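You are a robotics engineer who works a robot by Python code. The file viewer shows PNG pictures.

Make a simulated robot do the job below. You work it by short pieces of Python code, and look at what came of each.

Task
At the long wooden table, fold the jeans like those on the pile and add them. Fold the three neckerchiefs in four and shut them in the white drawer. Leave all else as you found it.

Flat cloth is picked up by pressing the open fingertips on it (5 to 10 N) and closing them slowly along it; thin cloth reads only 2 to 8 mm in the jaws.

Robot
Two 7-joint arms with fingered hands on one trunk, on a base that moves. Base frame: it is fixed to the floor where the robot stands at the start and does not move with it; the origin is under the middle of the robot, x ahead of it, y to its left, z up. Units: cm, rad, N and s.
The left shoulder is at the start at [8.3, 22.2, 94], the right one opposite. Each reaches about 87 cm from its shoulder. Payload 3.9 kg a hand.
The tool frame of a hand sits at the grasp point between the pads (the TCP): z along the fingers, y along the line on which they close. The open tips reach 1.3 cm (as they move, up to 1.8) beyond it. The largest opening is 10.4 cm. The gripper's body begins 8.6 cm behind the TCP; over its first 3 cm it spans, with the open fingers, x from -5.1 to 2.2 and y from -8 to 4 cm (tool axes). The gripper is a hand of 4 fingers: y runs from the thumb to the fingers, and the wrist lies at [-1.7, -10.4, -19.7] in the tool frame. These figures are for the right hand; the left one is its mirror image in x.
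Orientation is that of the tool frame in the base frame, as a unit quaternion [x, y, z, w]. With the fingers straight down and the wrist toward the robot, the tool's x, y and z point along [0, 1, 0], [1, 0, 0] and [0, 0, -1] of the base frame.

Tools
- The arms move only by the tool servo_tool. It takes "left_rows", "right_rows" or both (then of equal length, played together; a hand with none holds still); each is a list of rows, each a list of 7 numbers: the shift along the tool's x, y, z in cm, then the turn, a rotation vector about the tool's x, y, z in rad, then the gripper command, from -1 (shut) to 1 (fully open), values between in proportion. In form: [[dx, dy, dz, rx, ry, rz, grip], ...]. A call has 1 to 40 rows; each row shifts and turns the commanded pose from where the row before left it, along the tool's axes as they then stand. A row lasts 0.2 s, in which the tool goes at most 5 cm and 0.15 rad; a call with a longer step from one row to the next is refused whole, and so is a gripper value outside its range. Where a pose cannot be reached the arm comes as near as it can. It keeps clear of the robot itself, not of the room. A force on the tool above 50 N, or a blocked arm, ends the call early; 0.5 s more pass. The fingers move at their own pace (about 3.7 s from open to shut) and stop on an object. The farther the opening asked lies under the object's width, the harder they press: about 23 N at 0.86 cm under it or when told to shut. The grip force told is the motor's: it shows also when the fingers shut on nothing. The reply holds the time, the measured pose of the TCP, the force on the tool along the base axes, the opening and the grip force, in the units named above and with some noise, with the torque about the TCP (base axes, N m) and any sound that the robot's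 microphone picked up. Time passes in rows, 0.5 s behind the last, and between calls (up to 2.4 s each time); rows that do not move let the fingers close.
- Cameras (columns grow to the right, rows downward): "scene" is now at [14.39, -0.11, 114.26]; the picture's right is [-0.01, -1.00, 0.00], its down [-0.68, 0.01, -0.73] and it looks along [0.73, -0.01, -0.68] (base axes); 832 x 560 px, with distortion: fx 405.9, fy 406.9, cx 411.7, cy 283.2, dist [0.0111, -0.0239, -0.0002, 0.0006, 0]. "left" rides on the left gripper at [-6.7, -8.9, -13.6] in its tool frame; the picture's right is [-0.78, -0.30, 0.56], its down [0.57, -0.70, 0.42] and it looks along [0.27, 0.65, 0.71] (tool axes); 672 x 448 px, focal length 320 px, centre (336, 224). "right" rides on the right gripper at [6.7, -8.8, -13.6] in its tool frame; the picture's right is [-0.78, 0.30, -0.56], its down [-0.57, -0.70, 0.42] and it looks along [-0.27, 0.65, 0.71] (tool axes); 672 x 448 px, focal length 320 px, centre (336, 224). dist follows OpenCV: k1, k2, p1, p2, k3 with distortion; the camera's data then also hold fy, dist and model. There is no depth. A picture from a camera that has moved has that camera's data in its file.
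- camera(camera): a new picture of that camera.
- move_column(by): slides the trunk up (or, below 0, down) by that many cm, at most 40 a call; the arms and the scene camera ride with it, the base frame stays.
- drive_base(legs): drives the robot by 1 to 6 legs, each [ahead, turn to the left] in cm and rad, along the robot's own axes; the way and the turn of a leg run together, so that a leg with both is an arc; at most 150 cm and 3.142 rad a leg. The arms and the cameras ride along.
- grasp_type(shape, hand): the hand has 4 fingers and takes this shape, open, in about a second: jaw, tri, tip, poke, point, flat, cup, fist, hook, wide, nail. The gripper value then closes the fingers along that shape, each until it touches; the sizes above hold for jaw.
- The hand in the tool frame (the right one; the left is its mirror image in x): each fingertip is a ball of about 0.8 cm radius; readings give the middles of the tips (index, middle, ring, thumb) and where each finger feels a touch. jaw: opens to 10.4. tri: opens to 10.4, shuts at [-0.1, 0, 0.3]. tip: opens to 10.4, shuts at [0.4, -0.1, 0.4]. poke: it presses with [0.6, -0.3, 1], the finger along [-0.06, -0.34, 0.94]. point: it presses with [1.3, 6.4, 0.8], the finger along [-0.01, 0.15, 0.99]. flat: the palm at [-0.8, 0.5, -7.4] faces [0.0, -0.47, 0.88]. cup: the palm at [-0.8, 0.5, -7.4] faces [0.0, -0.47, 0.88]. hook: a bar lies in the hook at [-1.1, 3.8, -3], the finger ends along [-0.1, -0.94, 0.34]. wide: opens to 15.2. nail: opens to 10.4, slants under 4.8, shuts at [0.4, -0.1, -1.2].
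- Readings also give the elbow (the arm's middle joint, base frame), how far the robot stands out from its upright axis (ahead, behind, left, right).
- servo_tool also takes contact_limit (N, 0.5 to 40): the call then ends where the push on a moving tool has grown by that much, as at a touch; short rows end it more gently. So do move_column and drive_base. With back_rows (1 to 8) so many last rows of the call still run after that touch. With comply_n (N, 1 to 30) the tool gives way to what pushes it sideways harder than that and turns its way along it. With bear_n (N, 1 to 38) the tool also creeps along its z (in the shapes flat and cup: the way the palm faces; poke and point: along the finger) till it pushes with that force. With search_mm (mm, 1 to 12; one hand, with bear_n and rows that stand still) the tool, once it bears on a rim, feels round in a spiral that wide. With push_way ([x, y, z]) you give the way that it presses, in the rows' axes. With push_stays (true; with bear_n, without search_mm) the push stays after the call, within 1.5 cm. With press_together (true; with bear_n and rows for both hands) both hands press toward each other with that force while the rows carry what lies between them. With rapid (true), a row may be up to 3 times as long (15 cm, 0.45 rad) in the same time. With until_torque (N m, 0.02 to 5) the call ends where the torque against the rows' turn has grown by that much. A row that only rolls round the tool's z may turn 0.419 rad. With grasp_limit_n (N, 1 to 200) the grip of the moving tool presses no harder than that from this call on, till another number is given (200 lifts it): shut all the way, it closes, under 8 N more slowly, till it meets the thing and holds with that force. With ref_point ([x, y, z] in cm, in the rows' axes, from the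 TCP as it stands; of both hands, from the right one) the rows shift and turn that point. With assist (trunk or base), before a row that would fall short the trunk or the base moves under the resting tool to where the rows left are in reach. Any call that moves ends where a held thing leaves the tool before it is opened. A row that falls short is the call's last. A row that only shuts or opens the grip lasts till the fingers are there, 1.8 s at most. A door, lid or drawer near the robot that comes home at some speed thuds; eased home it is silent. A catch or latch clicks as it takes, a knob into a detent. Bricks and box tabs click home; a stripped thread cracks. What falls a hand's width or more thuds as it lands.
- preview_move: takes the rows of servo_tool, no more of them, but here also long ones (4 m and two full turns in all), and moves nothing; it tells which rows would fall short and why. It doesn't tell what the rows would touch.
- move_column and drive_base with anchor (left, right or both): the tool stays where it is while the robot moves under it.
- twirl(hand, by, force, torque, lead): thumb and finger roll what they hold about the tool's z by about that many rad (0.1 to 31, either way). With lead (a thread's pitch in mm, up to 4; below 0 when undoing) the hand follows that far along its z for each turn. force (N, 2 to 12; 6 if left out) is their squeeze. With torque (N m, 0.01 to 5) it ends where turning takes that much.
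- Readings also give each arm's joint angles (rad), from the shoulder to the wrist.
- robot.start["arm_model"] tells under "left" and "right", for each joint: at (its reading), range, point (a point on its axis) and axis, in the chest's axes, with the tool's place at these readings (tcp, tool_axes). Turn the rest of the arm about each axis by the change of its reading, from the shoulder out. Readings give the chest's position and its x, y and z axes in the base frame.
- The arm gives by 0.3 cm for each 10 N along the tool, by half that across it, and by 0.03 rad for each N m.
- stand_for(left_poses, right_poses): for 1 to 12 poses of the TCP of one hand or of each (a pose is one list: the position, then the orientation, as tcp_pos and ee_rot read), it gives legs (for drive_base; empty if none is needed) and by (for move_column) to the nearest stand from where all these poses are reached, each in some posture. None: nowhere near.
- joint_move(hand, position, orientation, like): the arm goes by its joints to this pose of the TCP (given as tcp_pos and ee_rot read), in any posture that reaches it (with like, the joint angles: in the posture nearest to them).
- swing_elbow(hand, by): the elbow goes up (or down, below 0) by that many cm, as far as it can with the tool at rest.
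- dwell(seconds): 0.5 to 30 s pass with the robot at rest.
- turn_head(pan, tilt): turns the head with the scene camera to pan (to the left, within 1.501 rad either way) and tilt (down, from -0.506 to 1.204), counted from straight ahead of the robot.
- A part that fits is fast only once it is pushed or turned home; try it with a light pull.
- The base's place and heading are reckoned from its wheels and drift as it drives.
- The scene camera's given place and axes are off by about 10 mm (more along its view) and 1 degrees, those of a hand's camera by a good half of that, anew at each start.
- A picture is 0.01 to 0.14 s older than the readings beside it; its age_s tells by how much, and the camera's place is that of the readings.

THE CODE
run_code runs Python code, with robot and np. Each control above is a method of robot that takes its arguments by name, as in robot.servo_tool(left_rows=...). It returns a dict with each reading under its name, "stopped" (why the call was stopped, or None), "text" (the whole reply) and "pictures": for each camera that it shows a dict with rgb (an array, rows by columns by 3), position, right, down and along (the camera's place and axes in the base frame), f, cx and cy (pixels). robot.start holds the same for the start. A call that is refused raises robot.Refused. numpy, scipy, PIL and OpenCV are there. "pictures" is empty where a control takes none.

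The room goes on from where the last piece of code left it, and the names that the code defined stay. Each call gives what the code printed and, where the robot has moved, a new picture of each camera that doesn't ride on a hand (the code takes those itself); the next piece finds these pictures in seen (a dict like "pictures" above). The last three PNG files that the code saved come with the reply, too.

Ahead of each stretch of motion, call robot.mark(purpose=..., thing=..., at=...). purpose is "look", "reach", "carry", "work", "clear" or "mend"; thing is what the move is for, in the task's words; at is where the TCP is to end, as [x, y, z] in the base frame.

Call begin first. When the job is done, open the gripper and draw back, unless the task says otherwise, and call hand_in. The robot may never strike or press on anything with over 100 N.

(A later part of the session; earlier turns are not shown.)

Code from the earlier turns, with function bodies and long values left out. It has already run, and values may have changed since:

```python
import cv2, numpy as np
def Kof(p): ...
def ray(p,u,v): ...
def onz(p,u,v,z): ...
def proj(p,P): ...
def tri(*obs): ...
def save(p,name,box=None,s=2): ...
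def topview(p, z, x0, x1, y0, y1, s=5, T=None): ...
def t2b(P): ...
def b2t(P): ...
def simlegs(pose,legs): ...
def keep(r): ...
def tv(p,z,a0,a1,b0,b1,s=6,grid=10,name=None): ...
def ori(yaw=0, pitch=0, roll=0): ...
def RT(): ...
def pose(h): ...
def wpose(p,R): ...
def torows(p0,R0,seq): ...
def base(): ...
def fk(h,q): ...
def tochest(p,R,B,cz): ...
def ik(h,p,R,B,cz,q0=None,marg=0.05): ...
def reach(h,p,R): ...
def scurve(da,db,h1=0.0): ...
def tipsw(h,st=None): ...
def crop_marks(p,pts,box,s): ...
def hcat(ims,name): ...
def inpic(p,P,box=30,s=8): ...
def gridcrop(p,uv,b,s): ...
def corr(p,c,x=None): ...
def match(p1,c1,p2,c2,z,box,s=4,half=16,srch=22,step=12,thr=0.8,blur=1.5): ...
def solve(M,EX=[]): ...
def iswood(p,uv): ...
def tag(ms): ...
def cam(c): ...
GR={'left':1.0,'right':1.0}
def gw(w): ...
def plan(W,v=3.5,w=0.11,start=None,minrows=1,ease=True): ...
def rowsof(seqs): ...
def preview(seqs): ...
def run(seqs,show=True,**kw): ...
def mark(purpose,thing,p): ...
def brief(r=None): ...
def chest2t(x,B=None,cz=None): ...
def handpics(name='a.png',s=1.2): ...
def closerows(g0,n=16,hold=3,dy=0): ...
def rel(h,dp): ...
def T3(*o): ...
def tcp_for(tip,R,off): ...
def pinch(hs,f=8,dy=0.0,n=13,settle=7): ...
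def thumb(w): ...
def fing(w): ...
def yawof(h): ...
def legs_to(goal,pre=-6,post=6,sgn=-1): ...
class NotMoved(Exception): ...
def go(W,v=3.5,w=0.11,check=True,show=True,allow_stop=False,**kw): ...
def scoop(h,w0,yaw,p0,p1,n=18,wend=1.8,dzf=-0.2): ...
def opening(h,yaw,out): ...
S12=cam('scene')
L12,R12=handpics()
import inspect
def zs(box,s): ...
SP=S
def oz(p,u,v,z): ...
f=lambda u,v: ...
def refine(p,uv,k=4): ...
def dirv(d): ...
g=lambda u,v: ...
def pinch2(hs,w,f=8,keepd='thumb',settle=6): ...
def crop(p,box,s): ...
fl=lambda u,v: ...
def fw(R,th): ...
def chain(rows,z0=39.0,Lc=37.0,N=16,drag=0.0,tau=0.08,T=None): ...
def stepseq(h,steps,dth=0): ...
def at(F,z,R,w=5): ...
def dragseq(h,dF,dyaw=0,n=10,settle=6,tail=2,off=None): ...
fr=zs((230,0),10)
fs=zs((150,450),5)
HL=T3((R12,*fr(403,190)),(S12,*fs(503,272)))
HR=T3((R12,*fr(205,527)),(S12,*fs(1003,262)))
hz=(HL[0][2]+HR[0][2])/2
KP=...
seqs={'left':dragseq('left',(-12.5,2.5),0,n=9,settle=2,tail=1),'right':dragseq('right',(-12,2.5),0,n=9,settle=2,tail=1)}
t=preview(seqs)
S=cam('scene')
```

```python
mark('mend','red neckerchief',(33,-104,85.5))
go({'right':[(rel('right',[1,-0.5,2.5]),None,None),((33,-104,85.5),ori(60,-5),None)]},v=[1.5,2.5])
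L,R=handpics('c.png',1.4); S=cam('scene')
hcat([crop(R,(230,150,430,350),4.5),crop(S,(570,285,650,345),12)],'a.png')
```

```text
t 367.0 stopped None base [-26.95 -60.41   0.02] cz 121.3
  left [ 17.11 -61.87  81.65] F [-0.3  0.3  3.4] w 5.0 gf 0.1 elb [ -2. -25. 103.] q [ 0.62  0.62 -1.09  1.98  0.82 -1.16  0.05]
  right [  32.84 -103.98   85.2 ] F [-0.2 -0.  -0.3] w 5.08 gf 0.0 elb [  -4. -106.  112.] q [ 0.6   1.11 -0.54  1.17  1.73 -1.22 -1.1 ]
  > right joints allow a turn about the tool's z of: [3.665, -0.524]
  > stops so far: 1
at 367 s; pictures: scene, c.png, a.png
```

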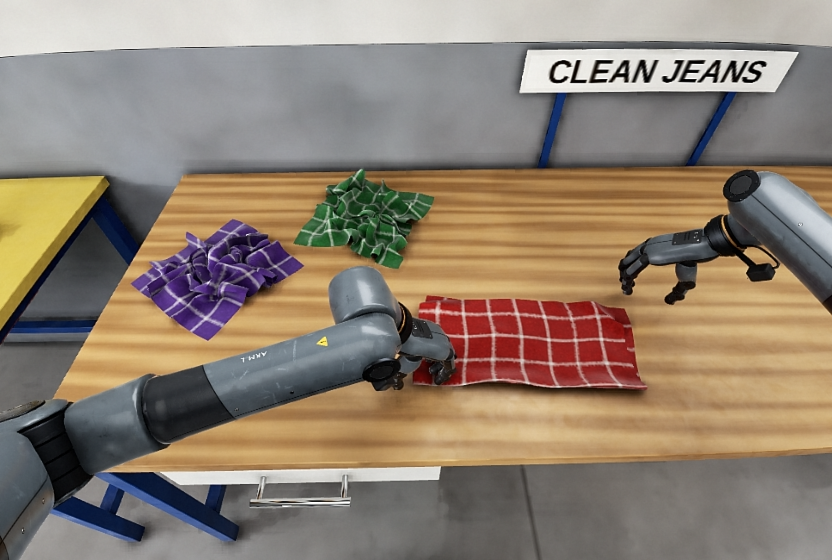

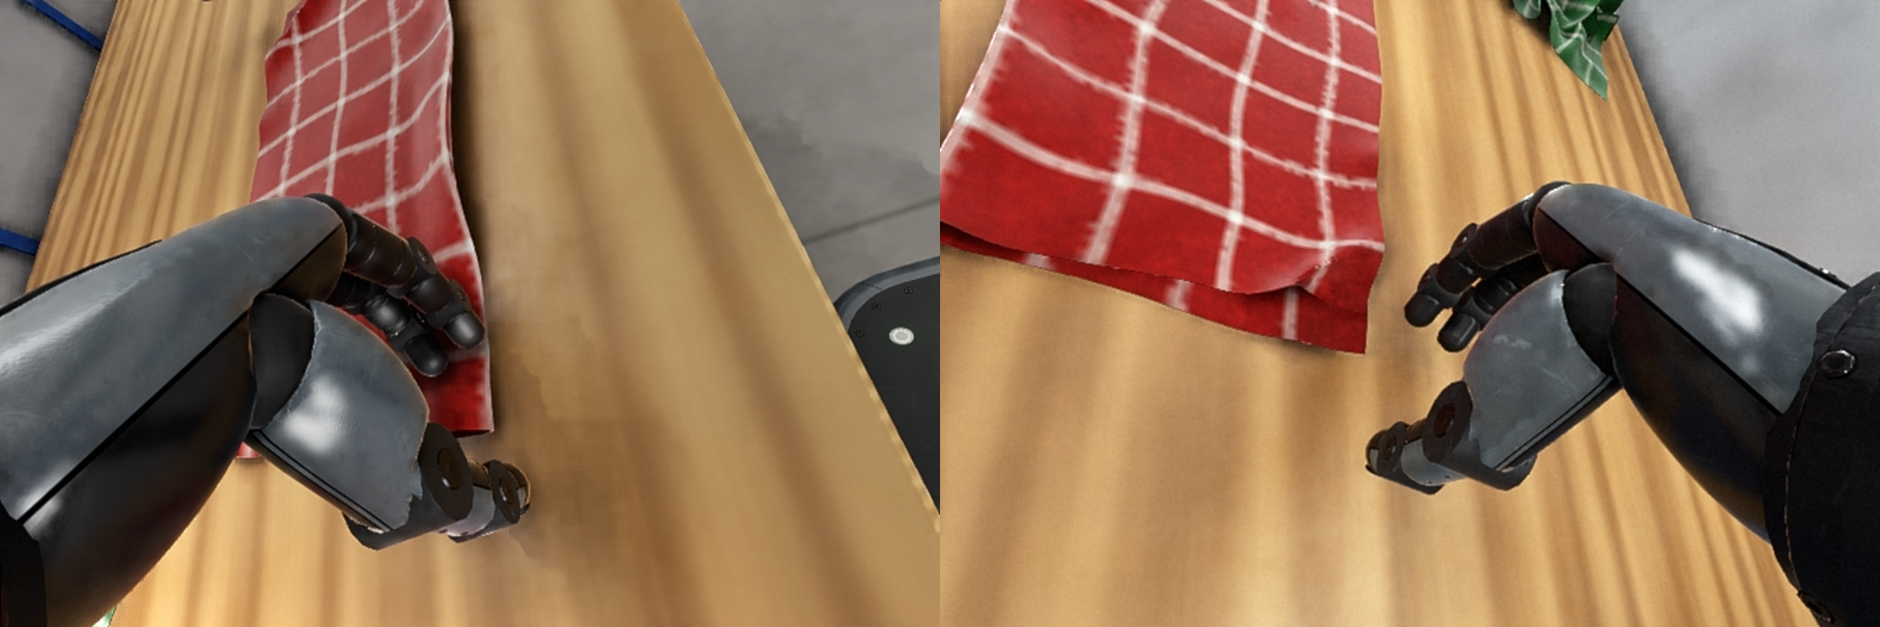

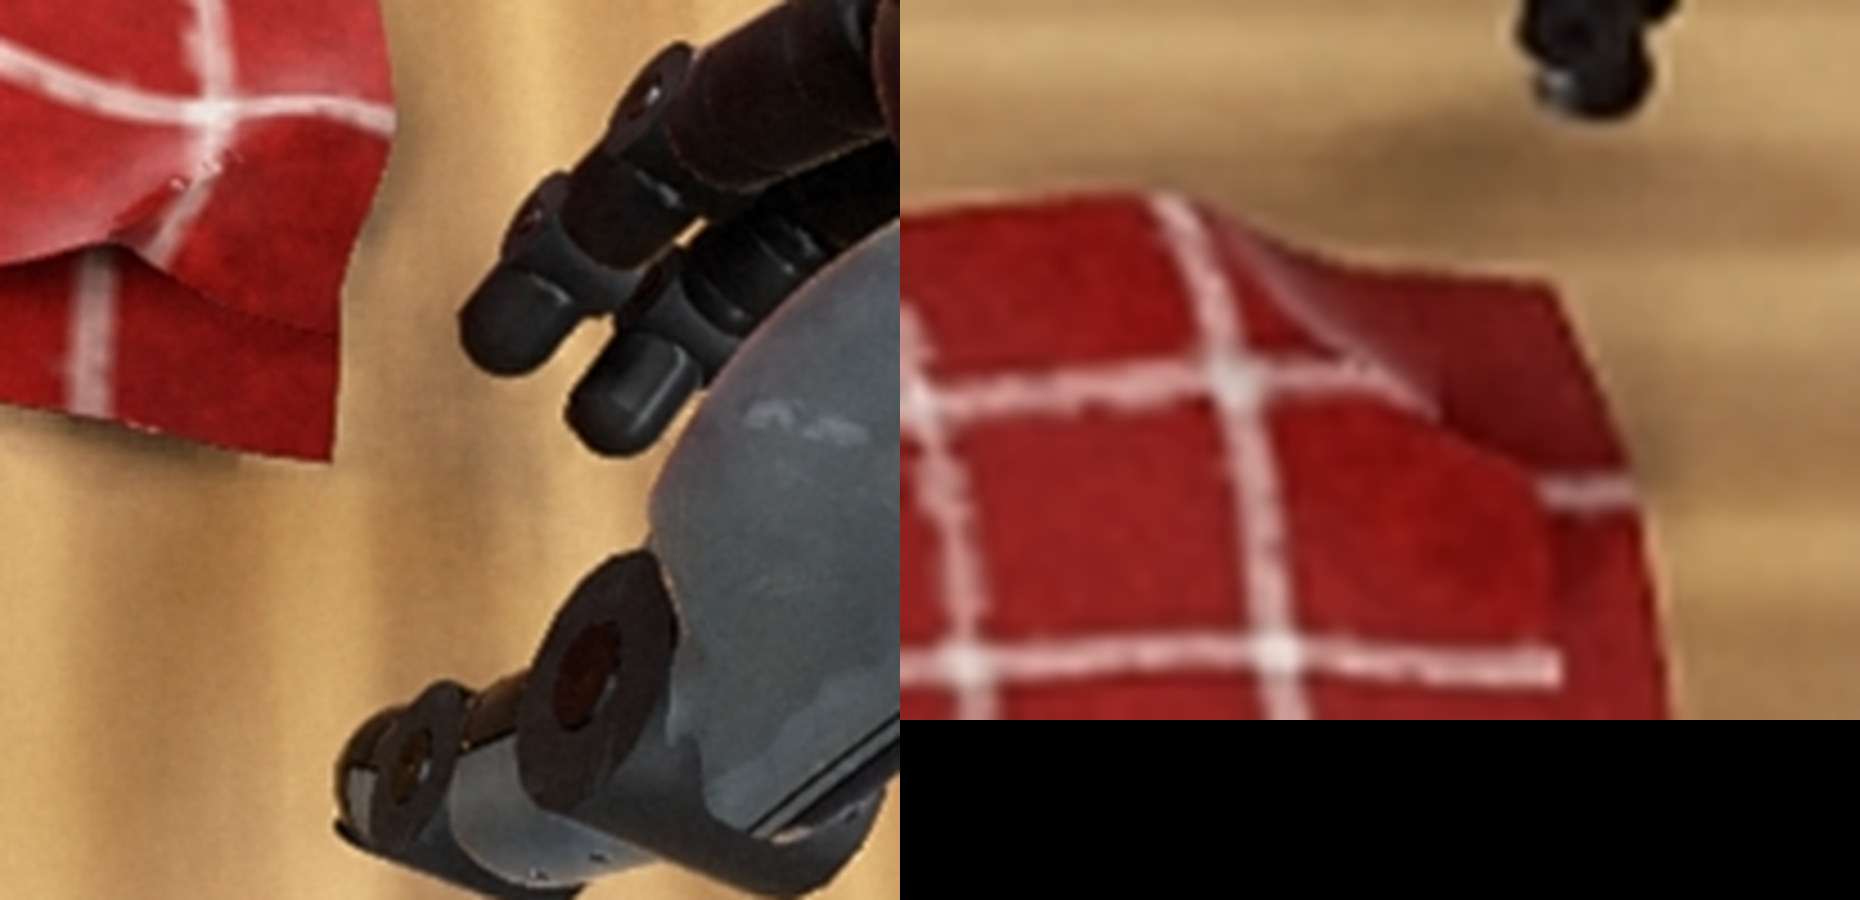

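```python
RH=ori(1,48,-8); bar=np.array([1.7,-43,70.4]); G=bar+RH.apply([0,0,0.7]); PG=G-RH.apply([0,0,5])
W=[(rel('left',[-0.5,1,3.5]),None,None),((7,-53,88),ori(-35,15),gw(4.2)),((-2,-45,82),ori(-8,38,-5),gw(3.8)),(PG,RH,gw(3.8))]
print(preview(plan({'left':W+[(G,RH,None),(G+[-26,-0.4,0],RH,None)]},v=4)))
s=plan({'left':W+[(G,RH,None),(G+[-26,-0.4,0],RH,None)]},v=4)['left']; q=None
for p,Ro,_ in s[::3]+s[-1:]:
    q,e1,e2=ik('left',p,Ro,base(),121.3,q); print(p.round(1),q.round(2),round(e1,2))
```

```text
left hand would fall short: row 12, 13, 14, 15, 16, 17, 18, 19, 20, 21, 22, 38, 39, 40 (row 12: joint 4 at its end (1 is at the shoulder); short by 1.0 cm and 0.052 rad; another posture of the arm reaches the last pose; with assist the robot looks for a place from which the rows are in reach)
[ 17.  -61.6  82.9] [ 0.63  0.65 -1.07  2.01  0.83 -1.18  0.06] 0.0
[ 15.7 -59.7  86.1] [ 0.54  0.74 -1.    2.19  0.76 -1.18  0.16] 0.0
[ 13.5 -57.8  87.1] [ 0.35  0.82 -0.95  2.34  0.54 -1.12  0.31] 0.0
[ 10.8 -55.9  87.7] [ 0.01  0.78 -0.84  2.46  0.27 -1.09  0.31] 0.01
[  8.  -53.8  88. ] [ 1.52  1.19 -2.44  2.46 -0.55 -0.85  2.06] 0.05
[  5.1 -51.5  87.7] [ 1.35  1.2  -2.52  2.46 -0.83 -1.1   2.2 ] 0.68
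[  1.4 -48.9  86.2] [ 1.08  1.2  -2.52  2.43 -1.07 -1.38  2.23] 0.0
[ -1.5 -46.3  83.7] [ 0.84  1.11 -2.49  2.26 -1.21 -1.63  2.34] 0.0
[ -1.9 -44.   79.7] [ 0.67  1.   -2.41  2.02 -1.24 -1.8   2.47] 0.0
[ -1.3 -42.5  72.8] [ 0.5   0.82 -2.3   1.65 -1.19 -1.89  2.65] 0.0
[  2.1 -43.2  69.9] [ 0.51  0.76 -2.25  1.53 -1.13 -1.81  2.71] 0.0
[ -0.  -43.3  69.9] [ 0.47  0.75 -2.27  1.52 -1.14 -1.85  2.69] 0.0
[ -5.7 -43.4  69.9] [ 0.38  0.72 -2.3   1.5  -1.19 -1.94  2.67] 0.0
[-16.3 -43.5  69.9] [ 0.04  0.74 -2.13  1.37 -1.47 -1.96  2.63] 0.0
[-23.8 -43.5  69.9] [-0.22  0.72 -1.96  1.21 -1.66 -1.96  2.67] 0.0
at 367 s; pictures: scene
```

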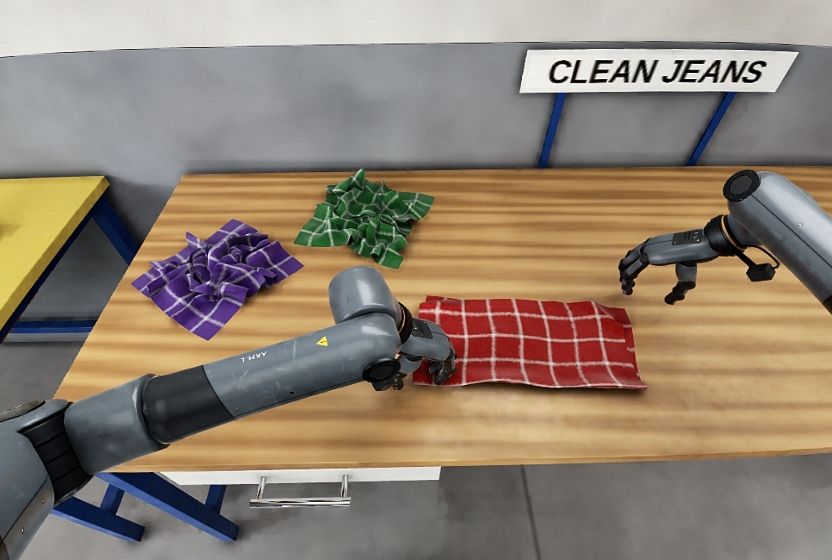

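```python
mark('reach','white drawer',PG)
go({'left':[(rel('left',[0,0.5,3]),None,None),((19,-56,88),ori(-45,8),gw(4.2))]},v=[1.5,3],show=False)
keep(robot.drive_base(legs=[[-11.0,0]])); brief()
S=cam('scene'); save(S,'s.png',(130,400,480,560),4)
W=[((2,-48,84),ori(-15,30,-4),gw(3.8)),(PG,RH,gw(3.8))]
print(preview(plan({'left':W+[(G,RH,None),(G+[-27,-0.4,0],RH,None)]},v=4)))
```

```text
t 370.9 stopped None base [-38.02 -60.5    0.02] cz 121.3
  left [  8.07 -56.13  87.8 ] F [-0.1  0.2 -0.1] w 4.2 gf 0.1 elb [-22. -19. 102.] q [ 0.29  0.82 -0.85  2.26  0.46 -0.98  0.4 ]
  right [  21.92 -104.15   85.17] F [-0.1 -0.1 -0.2] w 5.08 gf 0.0 elb [ -15. -106.  112.] q [ 0.59  1.11 -0.54  1.18  1.73 -1.22 -1.1 ]
  > stops so far: 1
every row is in reach
at 371 s; pictures: scene, s.png
```

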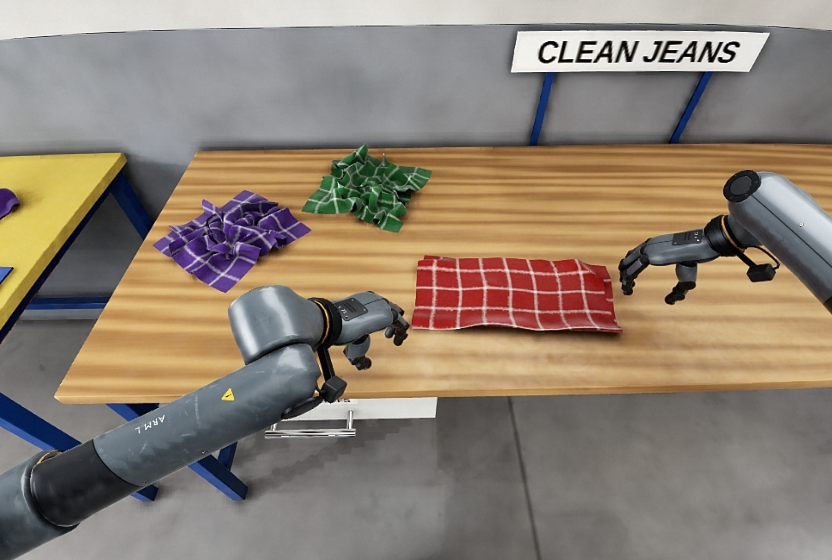

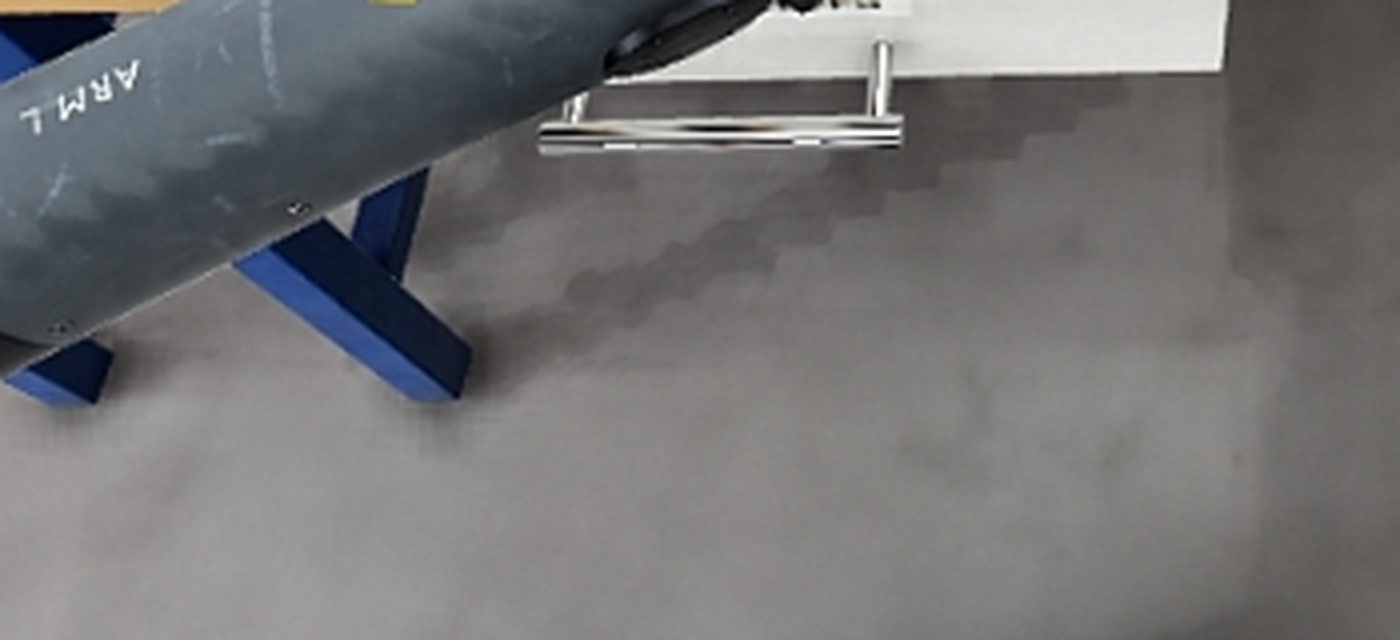

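```python
f4=zs((130,400),4); S13=S
print(oz(S,*f4(541,138),70.4),oz(S,*f4(901,131),70.4), T3((S,*f4(901,131)),(S12,*fs(1003,262))))
print('front BR',T3((S,*f4(1222,70)),(S12,*fs(1445,148))))
W=[((0,-49,84),ori(-15,30,-4),gw(3.8)),(PG+[-0.5,0,0],RH,gw(3.8))]
go({'left':W},v=[3,2.5])
L,R=handpics('c.png',1.4); S=cam('scene'); save(S,'s.png',(180,350,460,500),5)
print(b2t(tipsw('left')))
```

```text
[  2.   -35.15  70.4 ] [  2.27 -50.98  70.4 ] (array([  2.1 , -51.08,  70.86]), [0.04, 0.04])
front BR (array([  6.59, -65.44,  66.59]), [0.01, 0.01])
t 374.8 stopped None base [-38.03 -60.5    0.02] cz 121.24
  left [ -2.04 -42.37  73.27] F [ 0.   0.  -0.6] w 3.83 gf 0.1 elb [-51. -36.  99.] q [-0.78  0.2  -0.45  1.86  0.31  0.45 -0.26]
  right [  21.86 -104.13   85.2 ] F [0.2 0.  0.1] w 5.08 gf 0.1 elb [ -15. -106.  112.] q [ 0.59  1.11 -0.54  1.18  1.73 -1.22 -1.1 ]
  > left joints allow a turn about the tool's z of: [5.236, -0.349]
  > stops so far: 1
[[ -0.03 -43.29  75.1 ]
 [  0.24 -41.3   74.96]
 [  0.1  -39.14  75.1 ]
 [ -3.68 -42.43  71.06]]
at 375 s; pictures: scene, c.png, s.png
```

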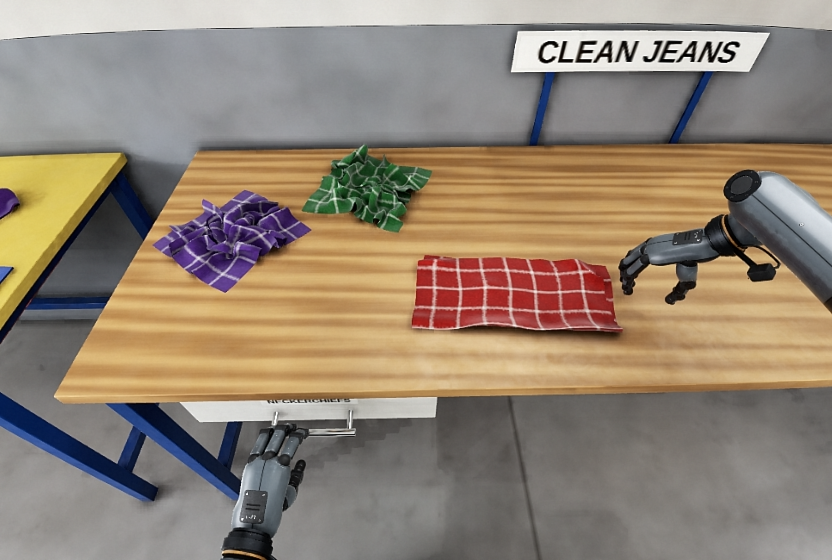

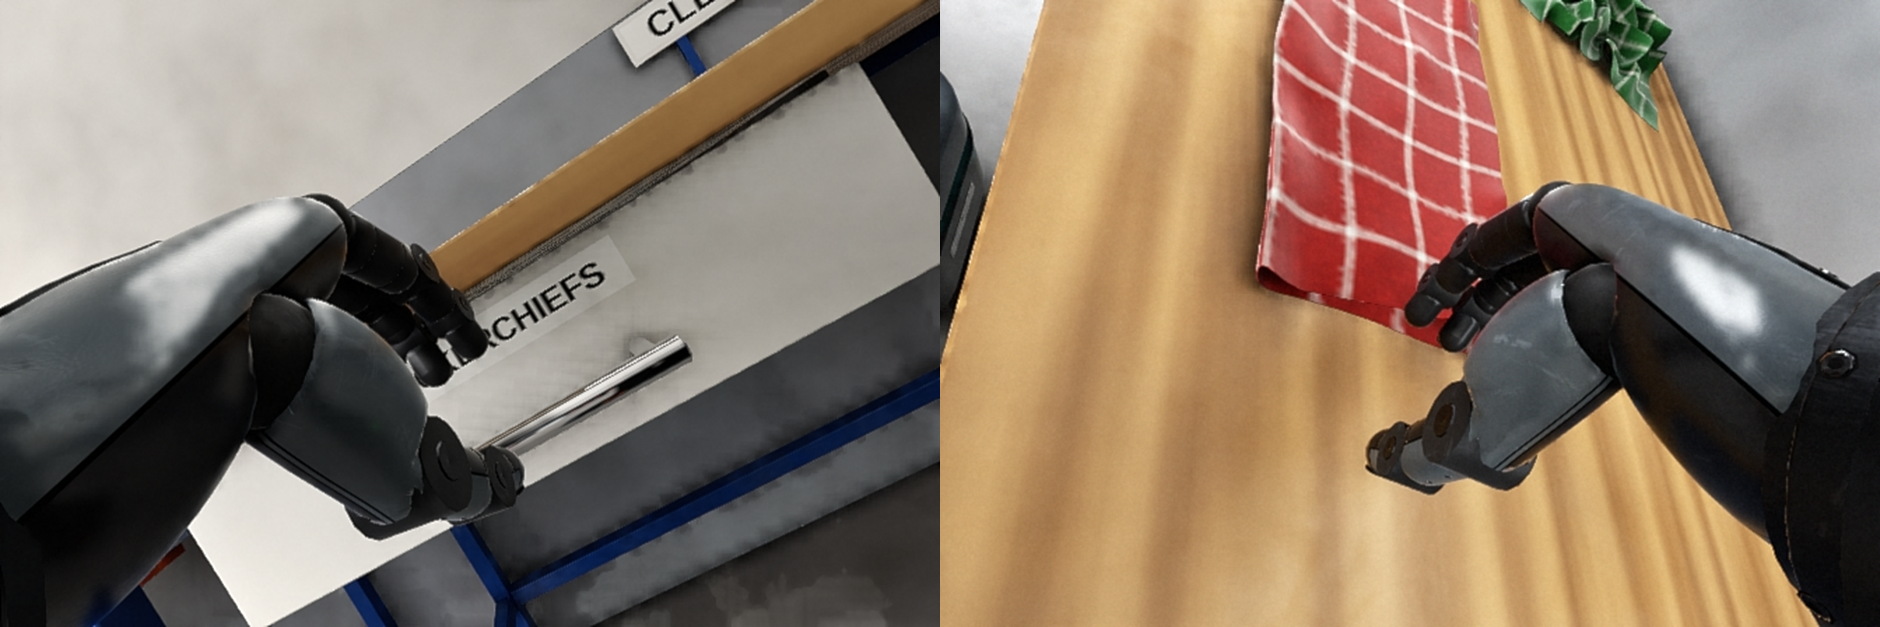

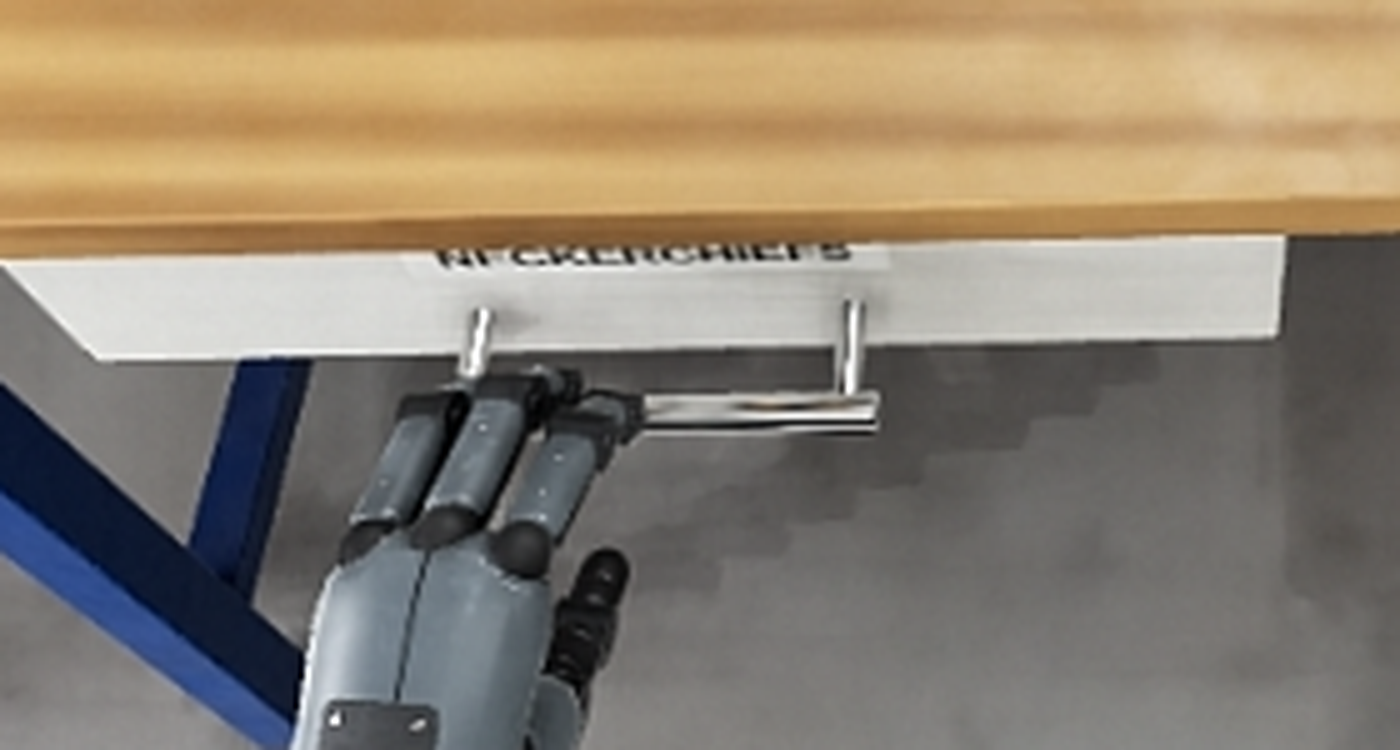

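```python
f5=zs((180,350),5)
print('bar R',T3((L,*g(686,350)),(S,*f5(878,412))))
def ona(p,u,v,a):
    o=b2t(p['position']); q=oz(p,u,v,0) ; o2,r=ray(p,u,v); r=RT().inv().apply(r); return o+r*(a-o[0])/r[0]
print('bar mid',ona(L,*g(540,429),2.0),'front TR',ona(L,*g(860,63),6.6),'front BL',T3((L,*g(254,622)),(S,*f5(100,358))),'bottom',ona(L,*g(700,400),6.4))
print('table edge top',ona(L,*g(700,76),5.2),'bottom',ona(L,*g(720,117),5.2))
print([oz(S,*f5(u,v),80).round(1) for u,v in [(20,222),(700,210),(1380,198)]], 'front TL',ona(S,*f5(0,262),6.0))
S14=S
```

```text
bar R (array([  2.43, -50.92,  70.03]), [0.06, 0.06])
bar mid [  2.   -43.51  70.16] front TR [  6.6  -65.2   76.92] front BL (array([  5.73, -20.89,  66.84]), [0.0, 0.0]) bottom [  6.4  -50.89  66.13]
table edge top [  5.2  -58.32  80.32] bottom [  5.2  -58.15  78.17]
[array([  4.9, -23.9,  80. ]), array([  5.2, -46. ,  80. ]), array([  5.6, -68.2,  80. ])] front TL [  6.   -20.38  74.55]
at 375 s; pictures: none, as the robot has not moved
```

```python
bar=np.array([2.3,-43,70.1]); G=bar+RH.apply([0,0,0.6])
mark('reach','white drawer',G)
r=go({'left':[(G,RH,None)]},v=1.2,contact_limit=6)
if not r['stopped']:
    keep(robot.servo_tool(left_rows=[[0,0,0,0,0,0,-1]])); GR['left']=-1; brief(); print(b2t(tipsw('left')))
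    L,R=handpics('c.png',1.4)
```

```text
t 377.8 stopped None base [-38.03 -60.5    0.02] cz 121.24
  left [  2.78 -43.17  69.69] F [-0.8 -0.3 -0.1] w 3.83 gf 0.1 elb [-46. -37.  96.] q [-0.6   0.13 -0.42  1.66  0.34  0.44 -0.28]
  right [  21.85 -104.15   85.19] F [0.2 0.  0.1] w 5.08 gf 0.1 elb [ -15. -106.  112.] q [ 0.59  1.11 -0.54  1.18  1.73 -1.22 -1.1 ]
  > left joints allow a turn about the tool's z of: [5.76, -0.349]
  > stops so far: 1
t 380.1 stopped None base [-38.03 -60.5    0.02] cz 121.23
  left [  2.85 -43.16  69.32] F [-0.6 -0.8 -6.2] w 0.12 gf 23.3 elb [-46. -37.  96.] q [-0.59  0.13 -0.42  1.65  0.34  0.45 -0.28]
  right [  21.92 -104.13   85.19] F [0.3 0.1 0. ] w 5.08 gf 0.0 elb [ -15. -106.  112.] q [ 0.59  1.11 -0.54  1.18  1.73 -1.22 -1.1 ]
  > left_mean force: [-0.23, -0.65, -1.35]
  > left_touch: [[-0.76, 0.43, -0.58], [0.99, 0.14, -0.54], [2.92, 0.35, -0.88], [-0.04, -0.85, -0.89]]
  > right_mean force: [0.19, 0.12, 0.01]
  > left joints allow a turn about the tool's z of: [5.76, -0.349]
  > stops so far: 1
[[  3.3  -43.88  69.41]
 [  3.25 -42.1   69.18]
 [  3.14 -40.26  69.14]
 [  2.3  -43.21  68.47]]
at 380 s; pictures: scene, c.png
```

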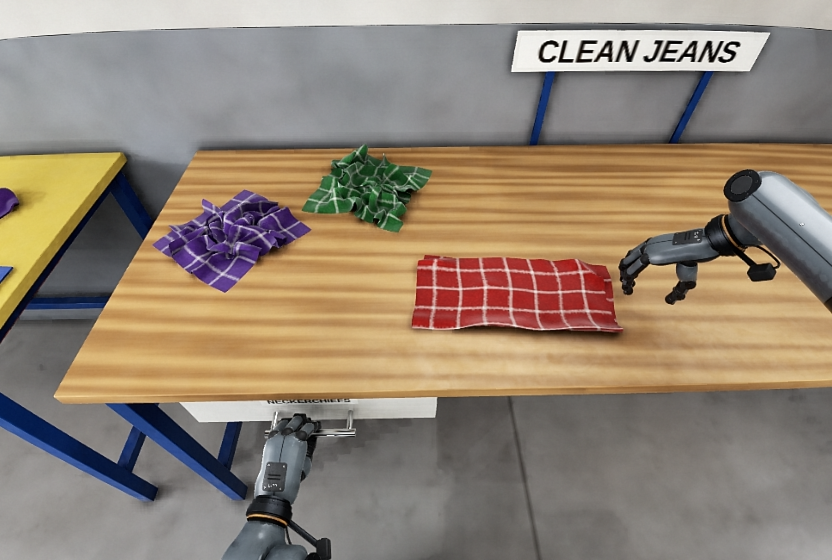

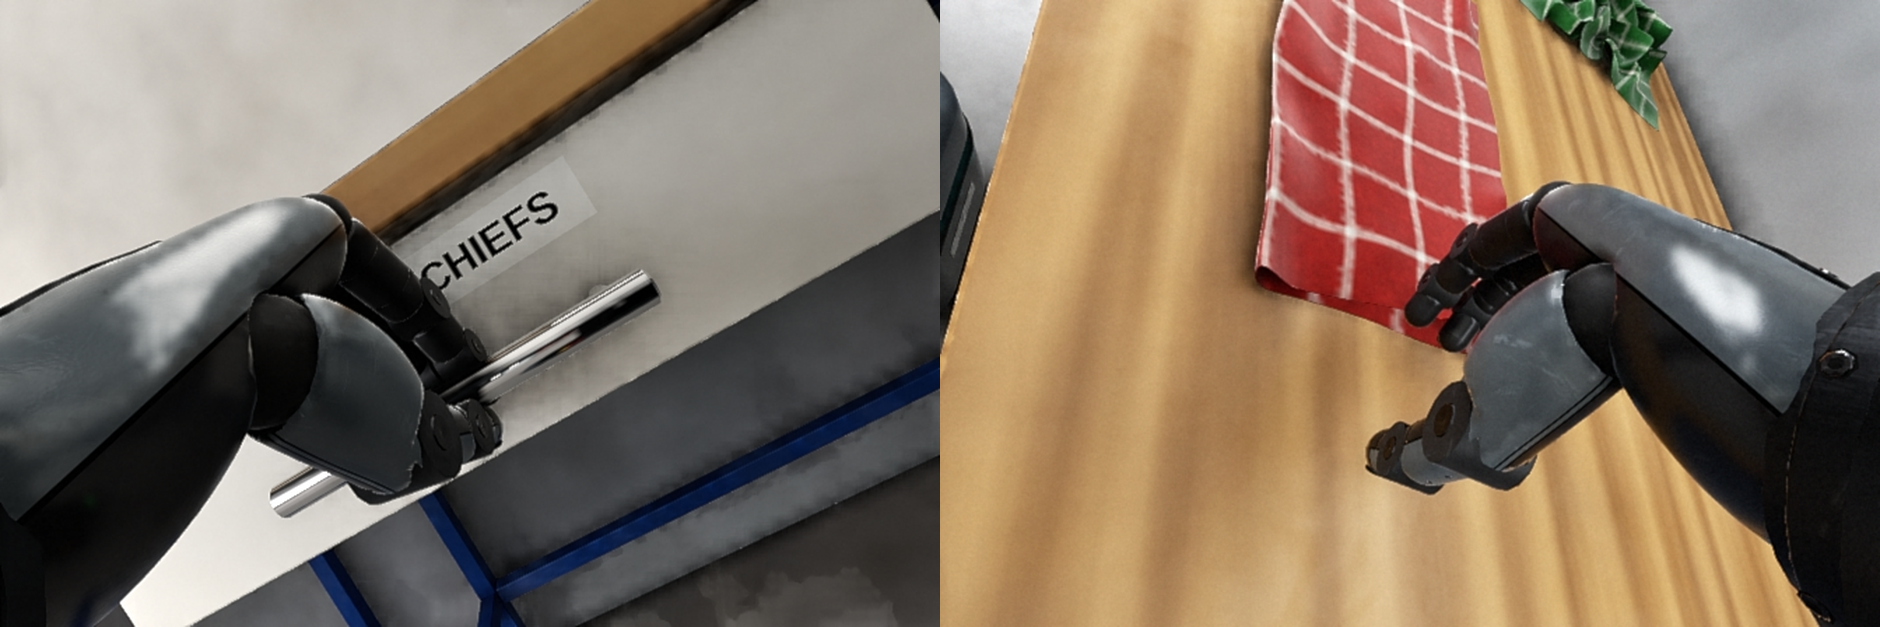

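```python
def linrows(h,d,steps):
    p,R0=pose(h); d=np.array(d,float); d/=np.linalg.norm(d); t=R0.inv().apply(d)
    return [[*map(float,t*s),0,0,0,GR[h]] for s in steps]
DO=np.array([-1,-0.019,0]); P_shut=pose('left')[0].copy()
mark('work','white drawer',P_shut+DO*27)
keep(robot.servo_tool(left_rows=linrows('left',DO,[0.5,0.8,1.2,1.8,2.2,2.2,2.2,2.2,2.2,2.0,1.7,1.0]),comply_n=8)); brief()
L,R=handpics('c.png',1.4); S=cam('scene'); save(S,'s.png',(130,350,480,560),4)
```

```text
t 382.9 stopped None base [-38.02 -60.5    0.02] cz 121.22
  left [-16.43 -43.55  69.31] F [10.6 -2.3 -4. ] w 0.12 gf 22.6 elb [-56. -35. 104.] q [-0.97  0.29 -0.56  1.67  0.26  0.87 -0.24]
  right [  21.97 -104.16   85.08] F [ 0.   0.1 -0.4] w 5.08 gf 0.0 elb [ -15. -106.  112.] q [ 0.59  1.11 -0.54  1.18  1.73 -1.22 -1.1 ]
  > left_touch: [[-0.72, 0.57, -0.5], [0.98, 0.19, -0.38], [2.99, 0.38, -0.92], [-0.04, -0.64, -0.73]]
  > left joints allow a turn about the tool's z of: [5.411, -0.349]
  > stops so far: 1
at 383 s; pictures: scene, c.png, s.png
```

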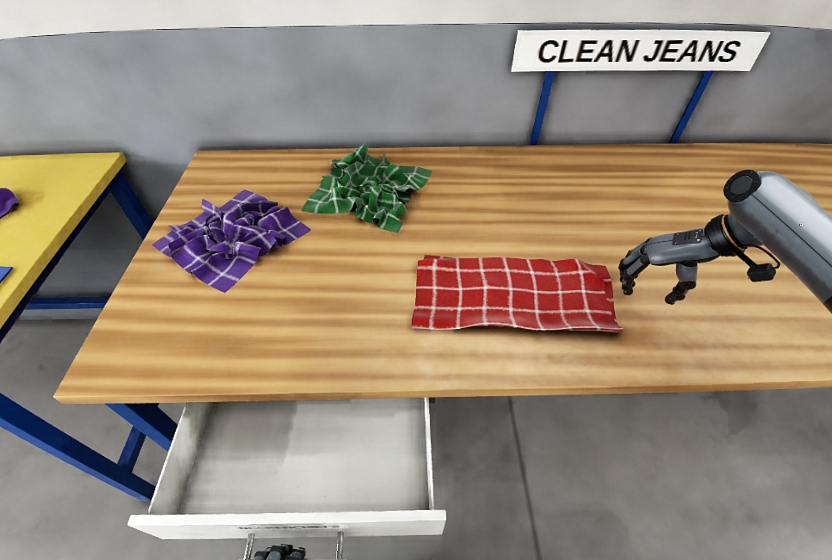

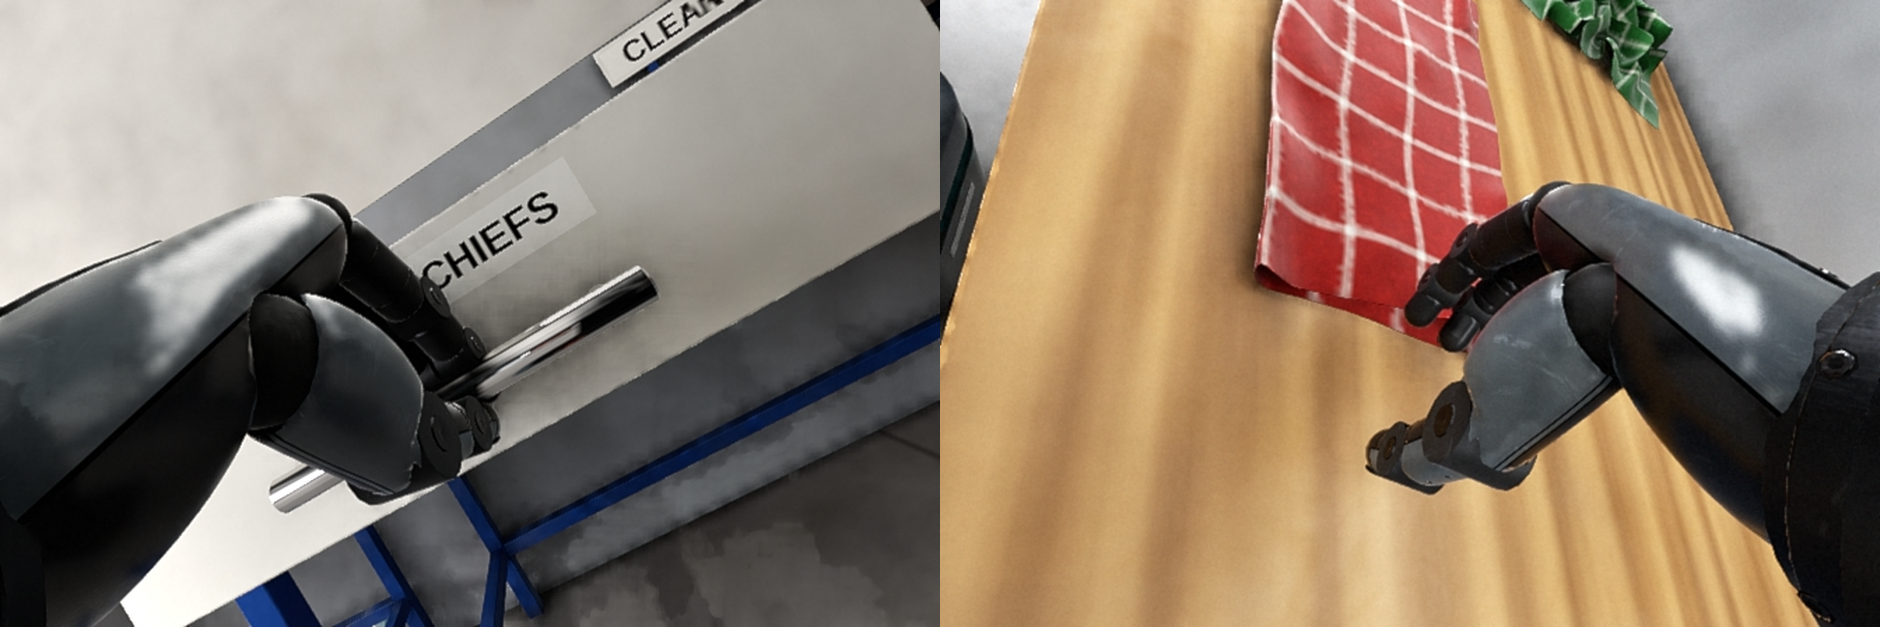

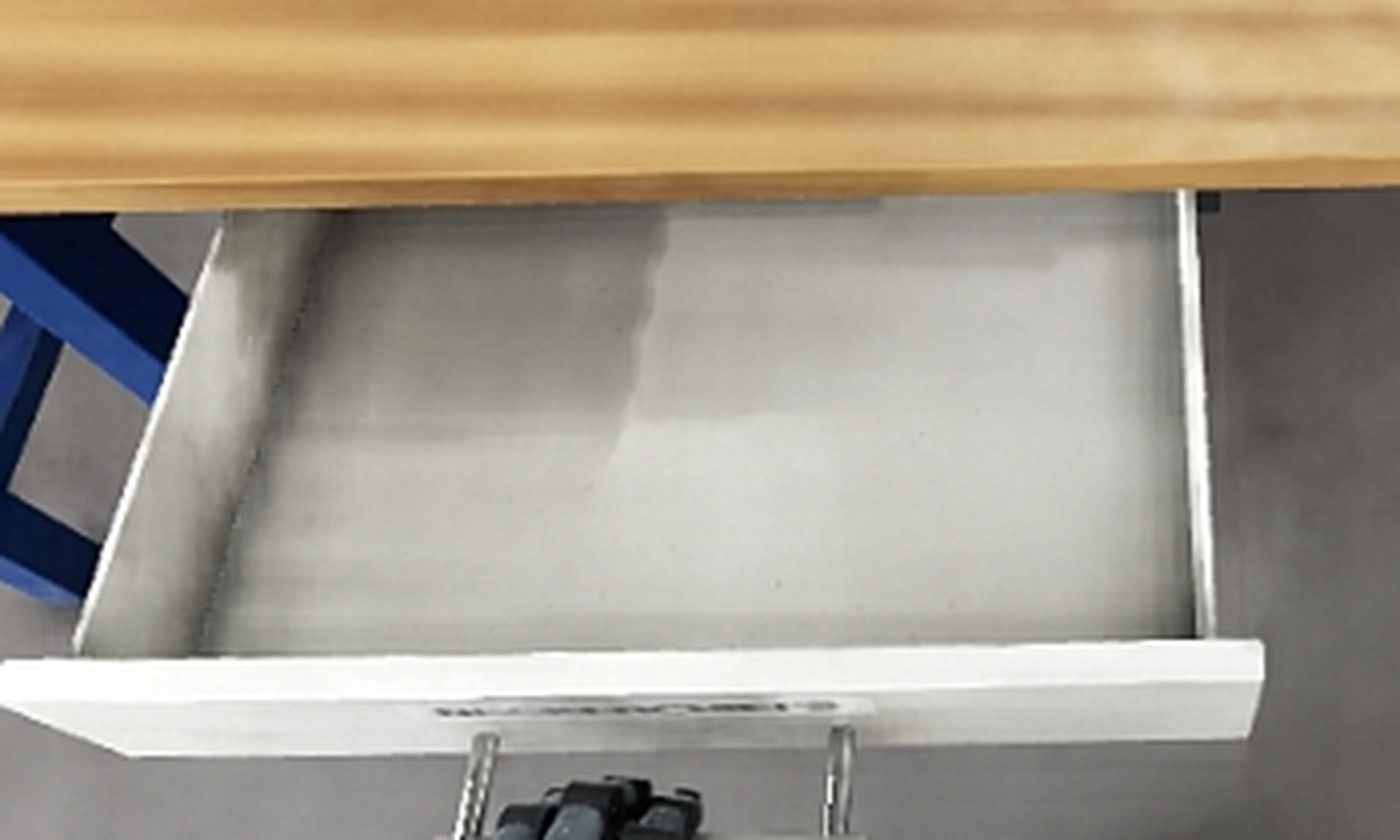

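```python
keep(robot.servo_tool(left_rows=linrows('left',DO,[0.7,1.2,1.5,1.5,1.5,1.2,0.8,0.5]),contact_limit=14)); brief()
keep(robot.turn_head(pan=0.0,tilt=1.05))
S=cam('scene'); save(S,'s.png',(130,230,480,560),4); tv(S,76,-30,15,-75,-10,14,5,'t.png')
```

```text
t 386.9 stopped None base [-38.02 -60.5    0.02] cz 121.23
  left [-25.32 -43.74  69.34] F [11.1 -2.2 -3.7] w 0.12 gf 22.7 elb [-58. -35. 107.] q [-1.08  0.33 -0.61  1.57  0.23  1.09 -0.24]
  right [  21.96 -104.15   85.1 ] F [ 0.   0.1 -0.3] w 5.08 gf 0.1 elb [ -15. -106.  112.] q [ 0.59  1.11 -0.54  1.18  1.73 -1.22 -1.1 ]
  > left_touch: [[-0.82, 0.63, -0.5], [1.01, 0.21, -0.44], [3.04, 0.51, -0.9], [-0.03, -0.61, -0.73]]
  > left joints allow a turn about the tool's z of: [3.84, 0.0]
  > stops so far: 1
at 388 s; pictures: scene, s.png, t.png
```

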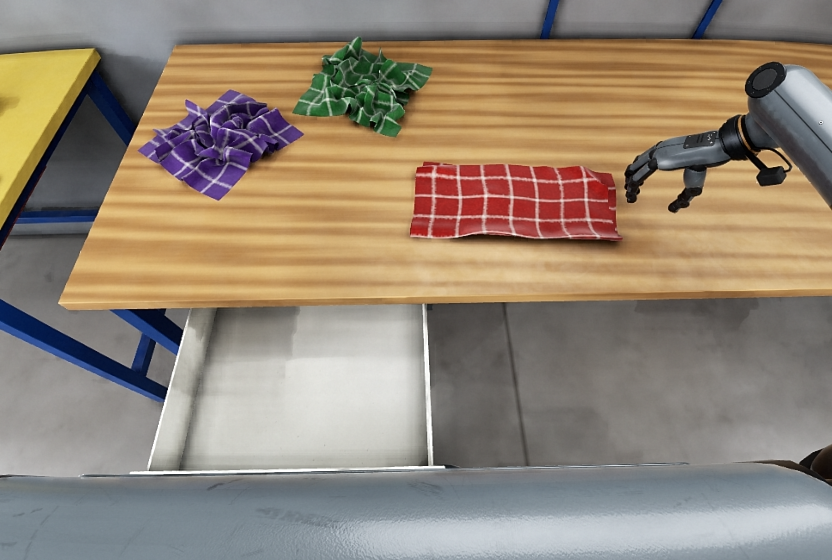

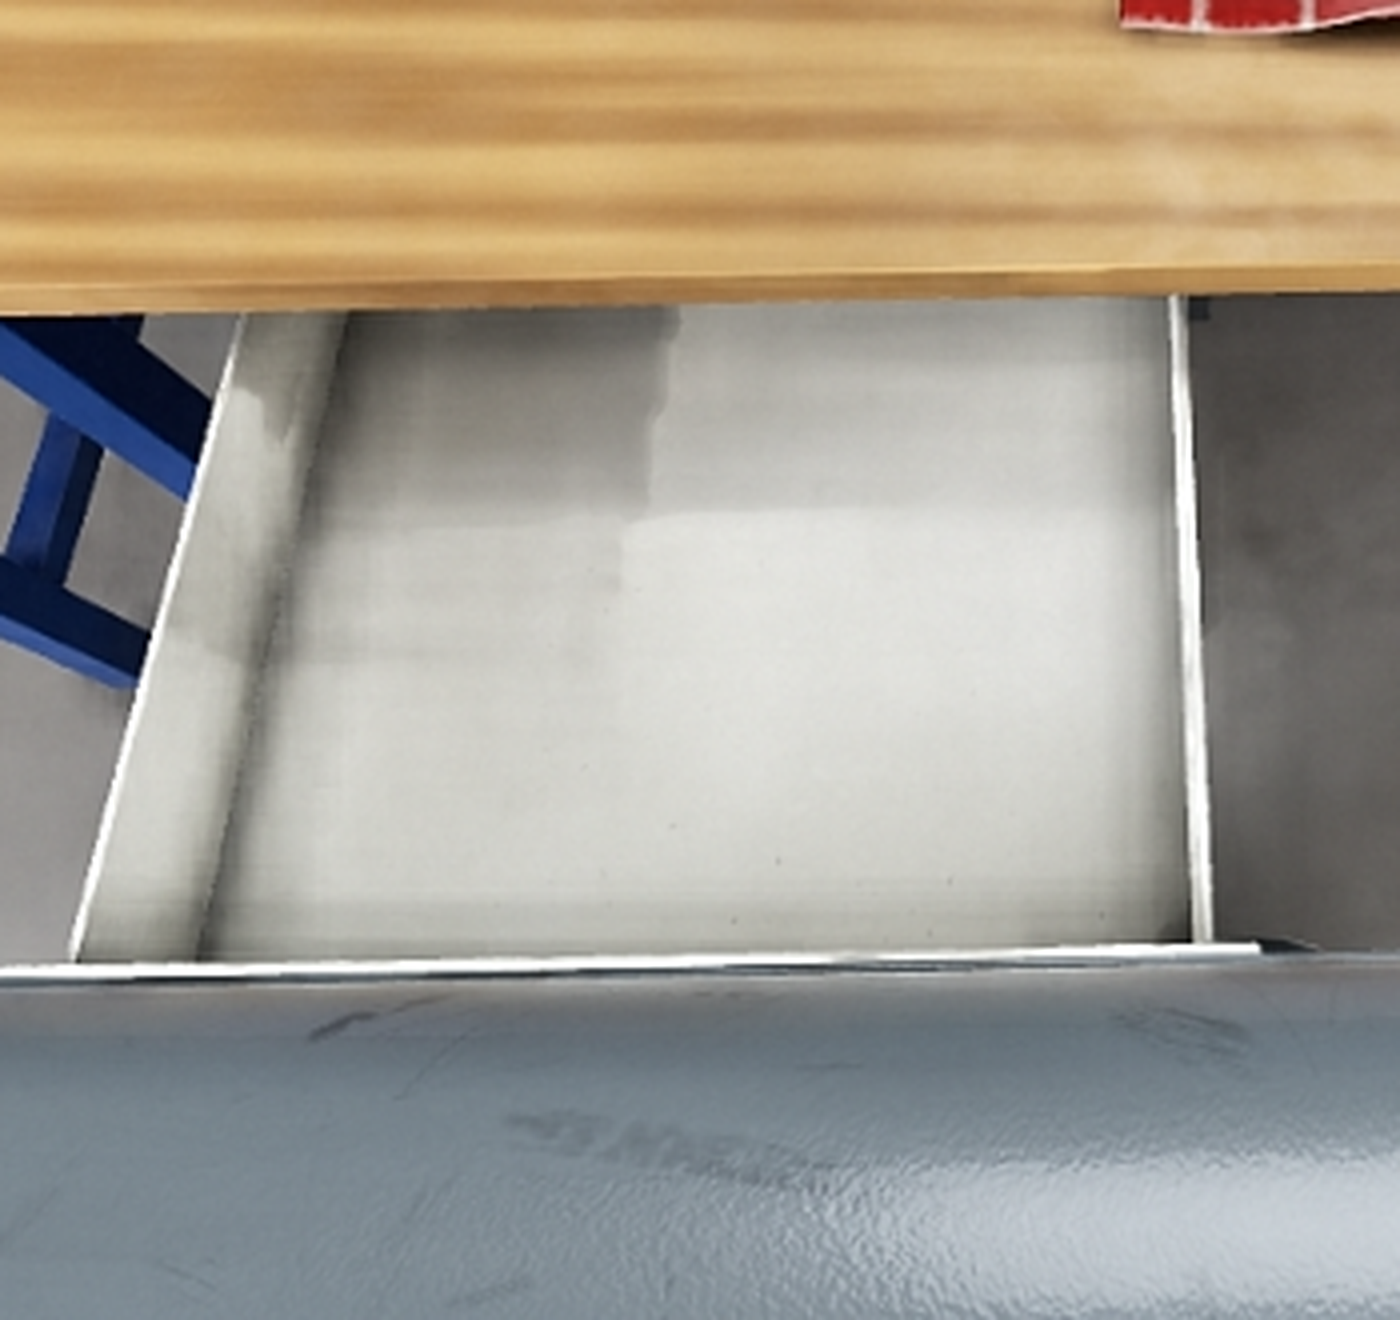

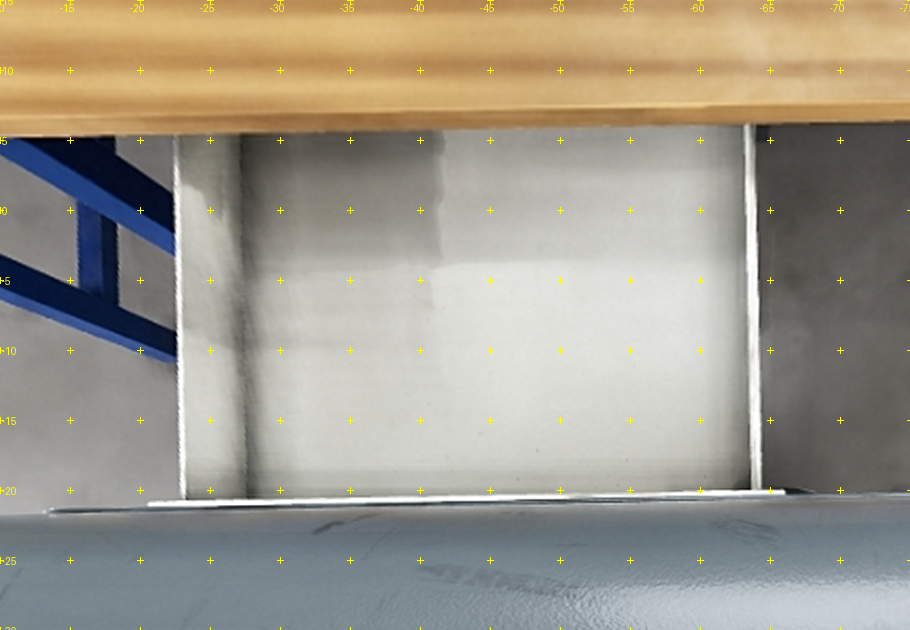

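```python
P_open=pose('left')[0].copy(); p=P_open
mark('clear','white drawer',p+[-1.6,0,10])
keep(robot.servo_tool(left_rows=[[0,0,0,0,0,0,gw(4.2)]])); GR['left']=gw(4.2)
RM=ori(-93,0); PM=np.array([25,-80.6,84.5])
W=[(p+[-1.4,0,2.6],ori(0,42,-8),None),(p+[-1.6,0.5,10],ori(-5,42,-8),None),((-18,-45,84),ori(-25,45,-4),gw(5)),((3,-58,87),ori(-55,35),gw(7)),((20,-76,88),ori(-85,10),gw(8)),(PM,RM,gw(8))]
print(preview(plan({'left':W},v=3.5)))
```

```text
left hand would fall short: row 23, 24 (row 23: the arm is stretched; short by 0.8 cm and 0.017 rad; no clear posture reaches the last pose from here; it does with the base 10.0 cm ahead and 0.0 to the left; it does with the tool turned by [0.192, -0.489, 0.0] rad about the base axes; with assist the robot looks for a place from which the rows are in reach)
at 391 s; pictures: scene
```

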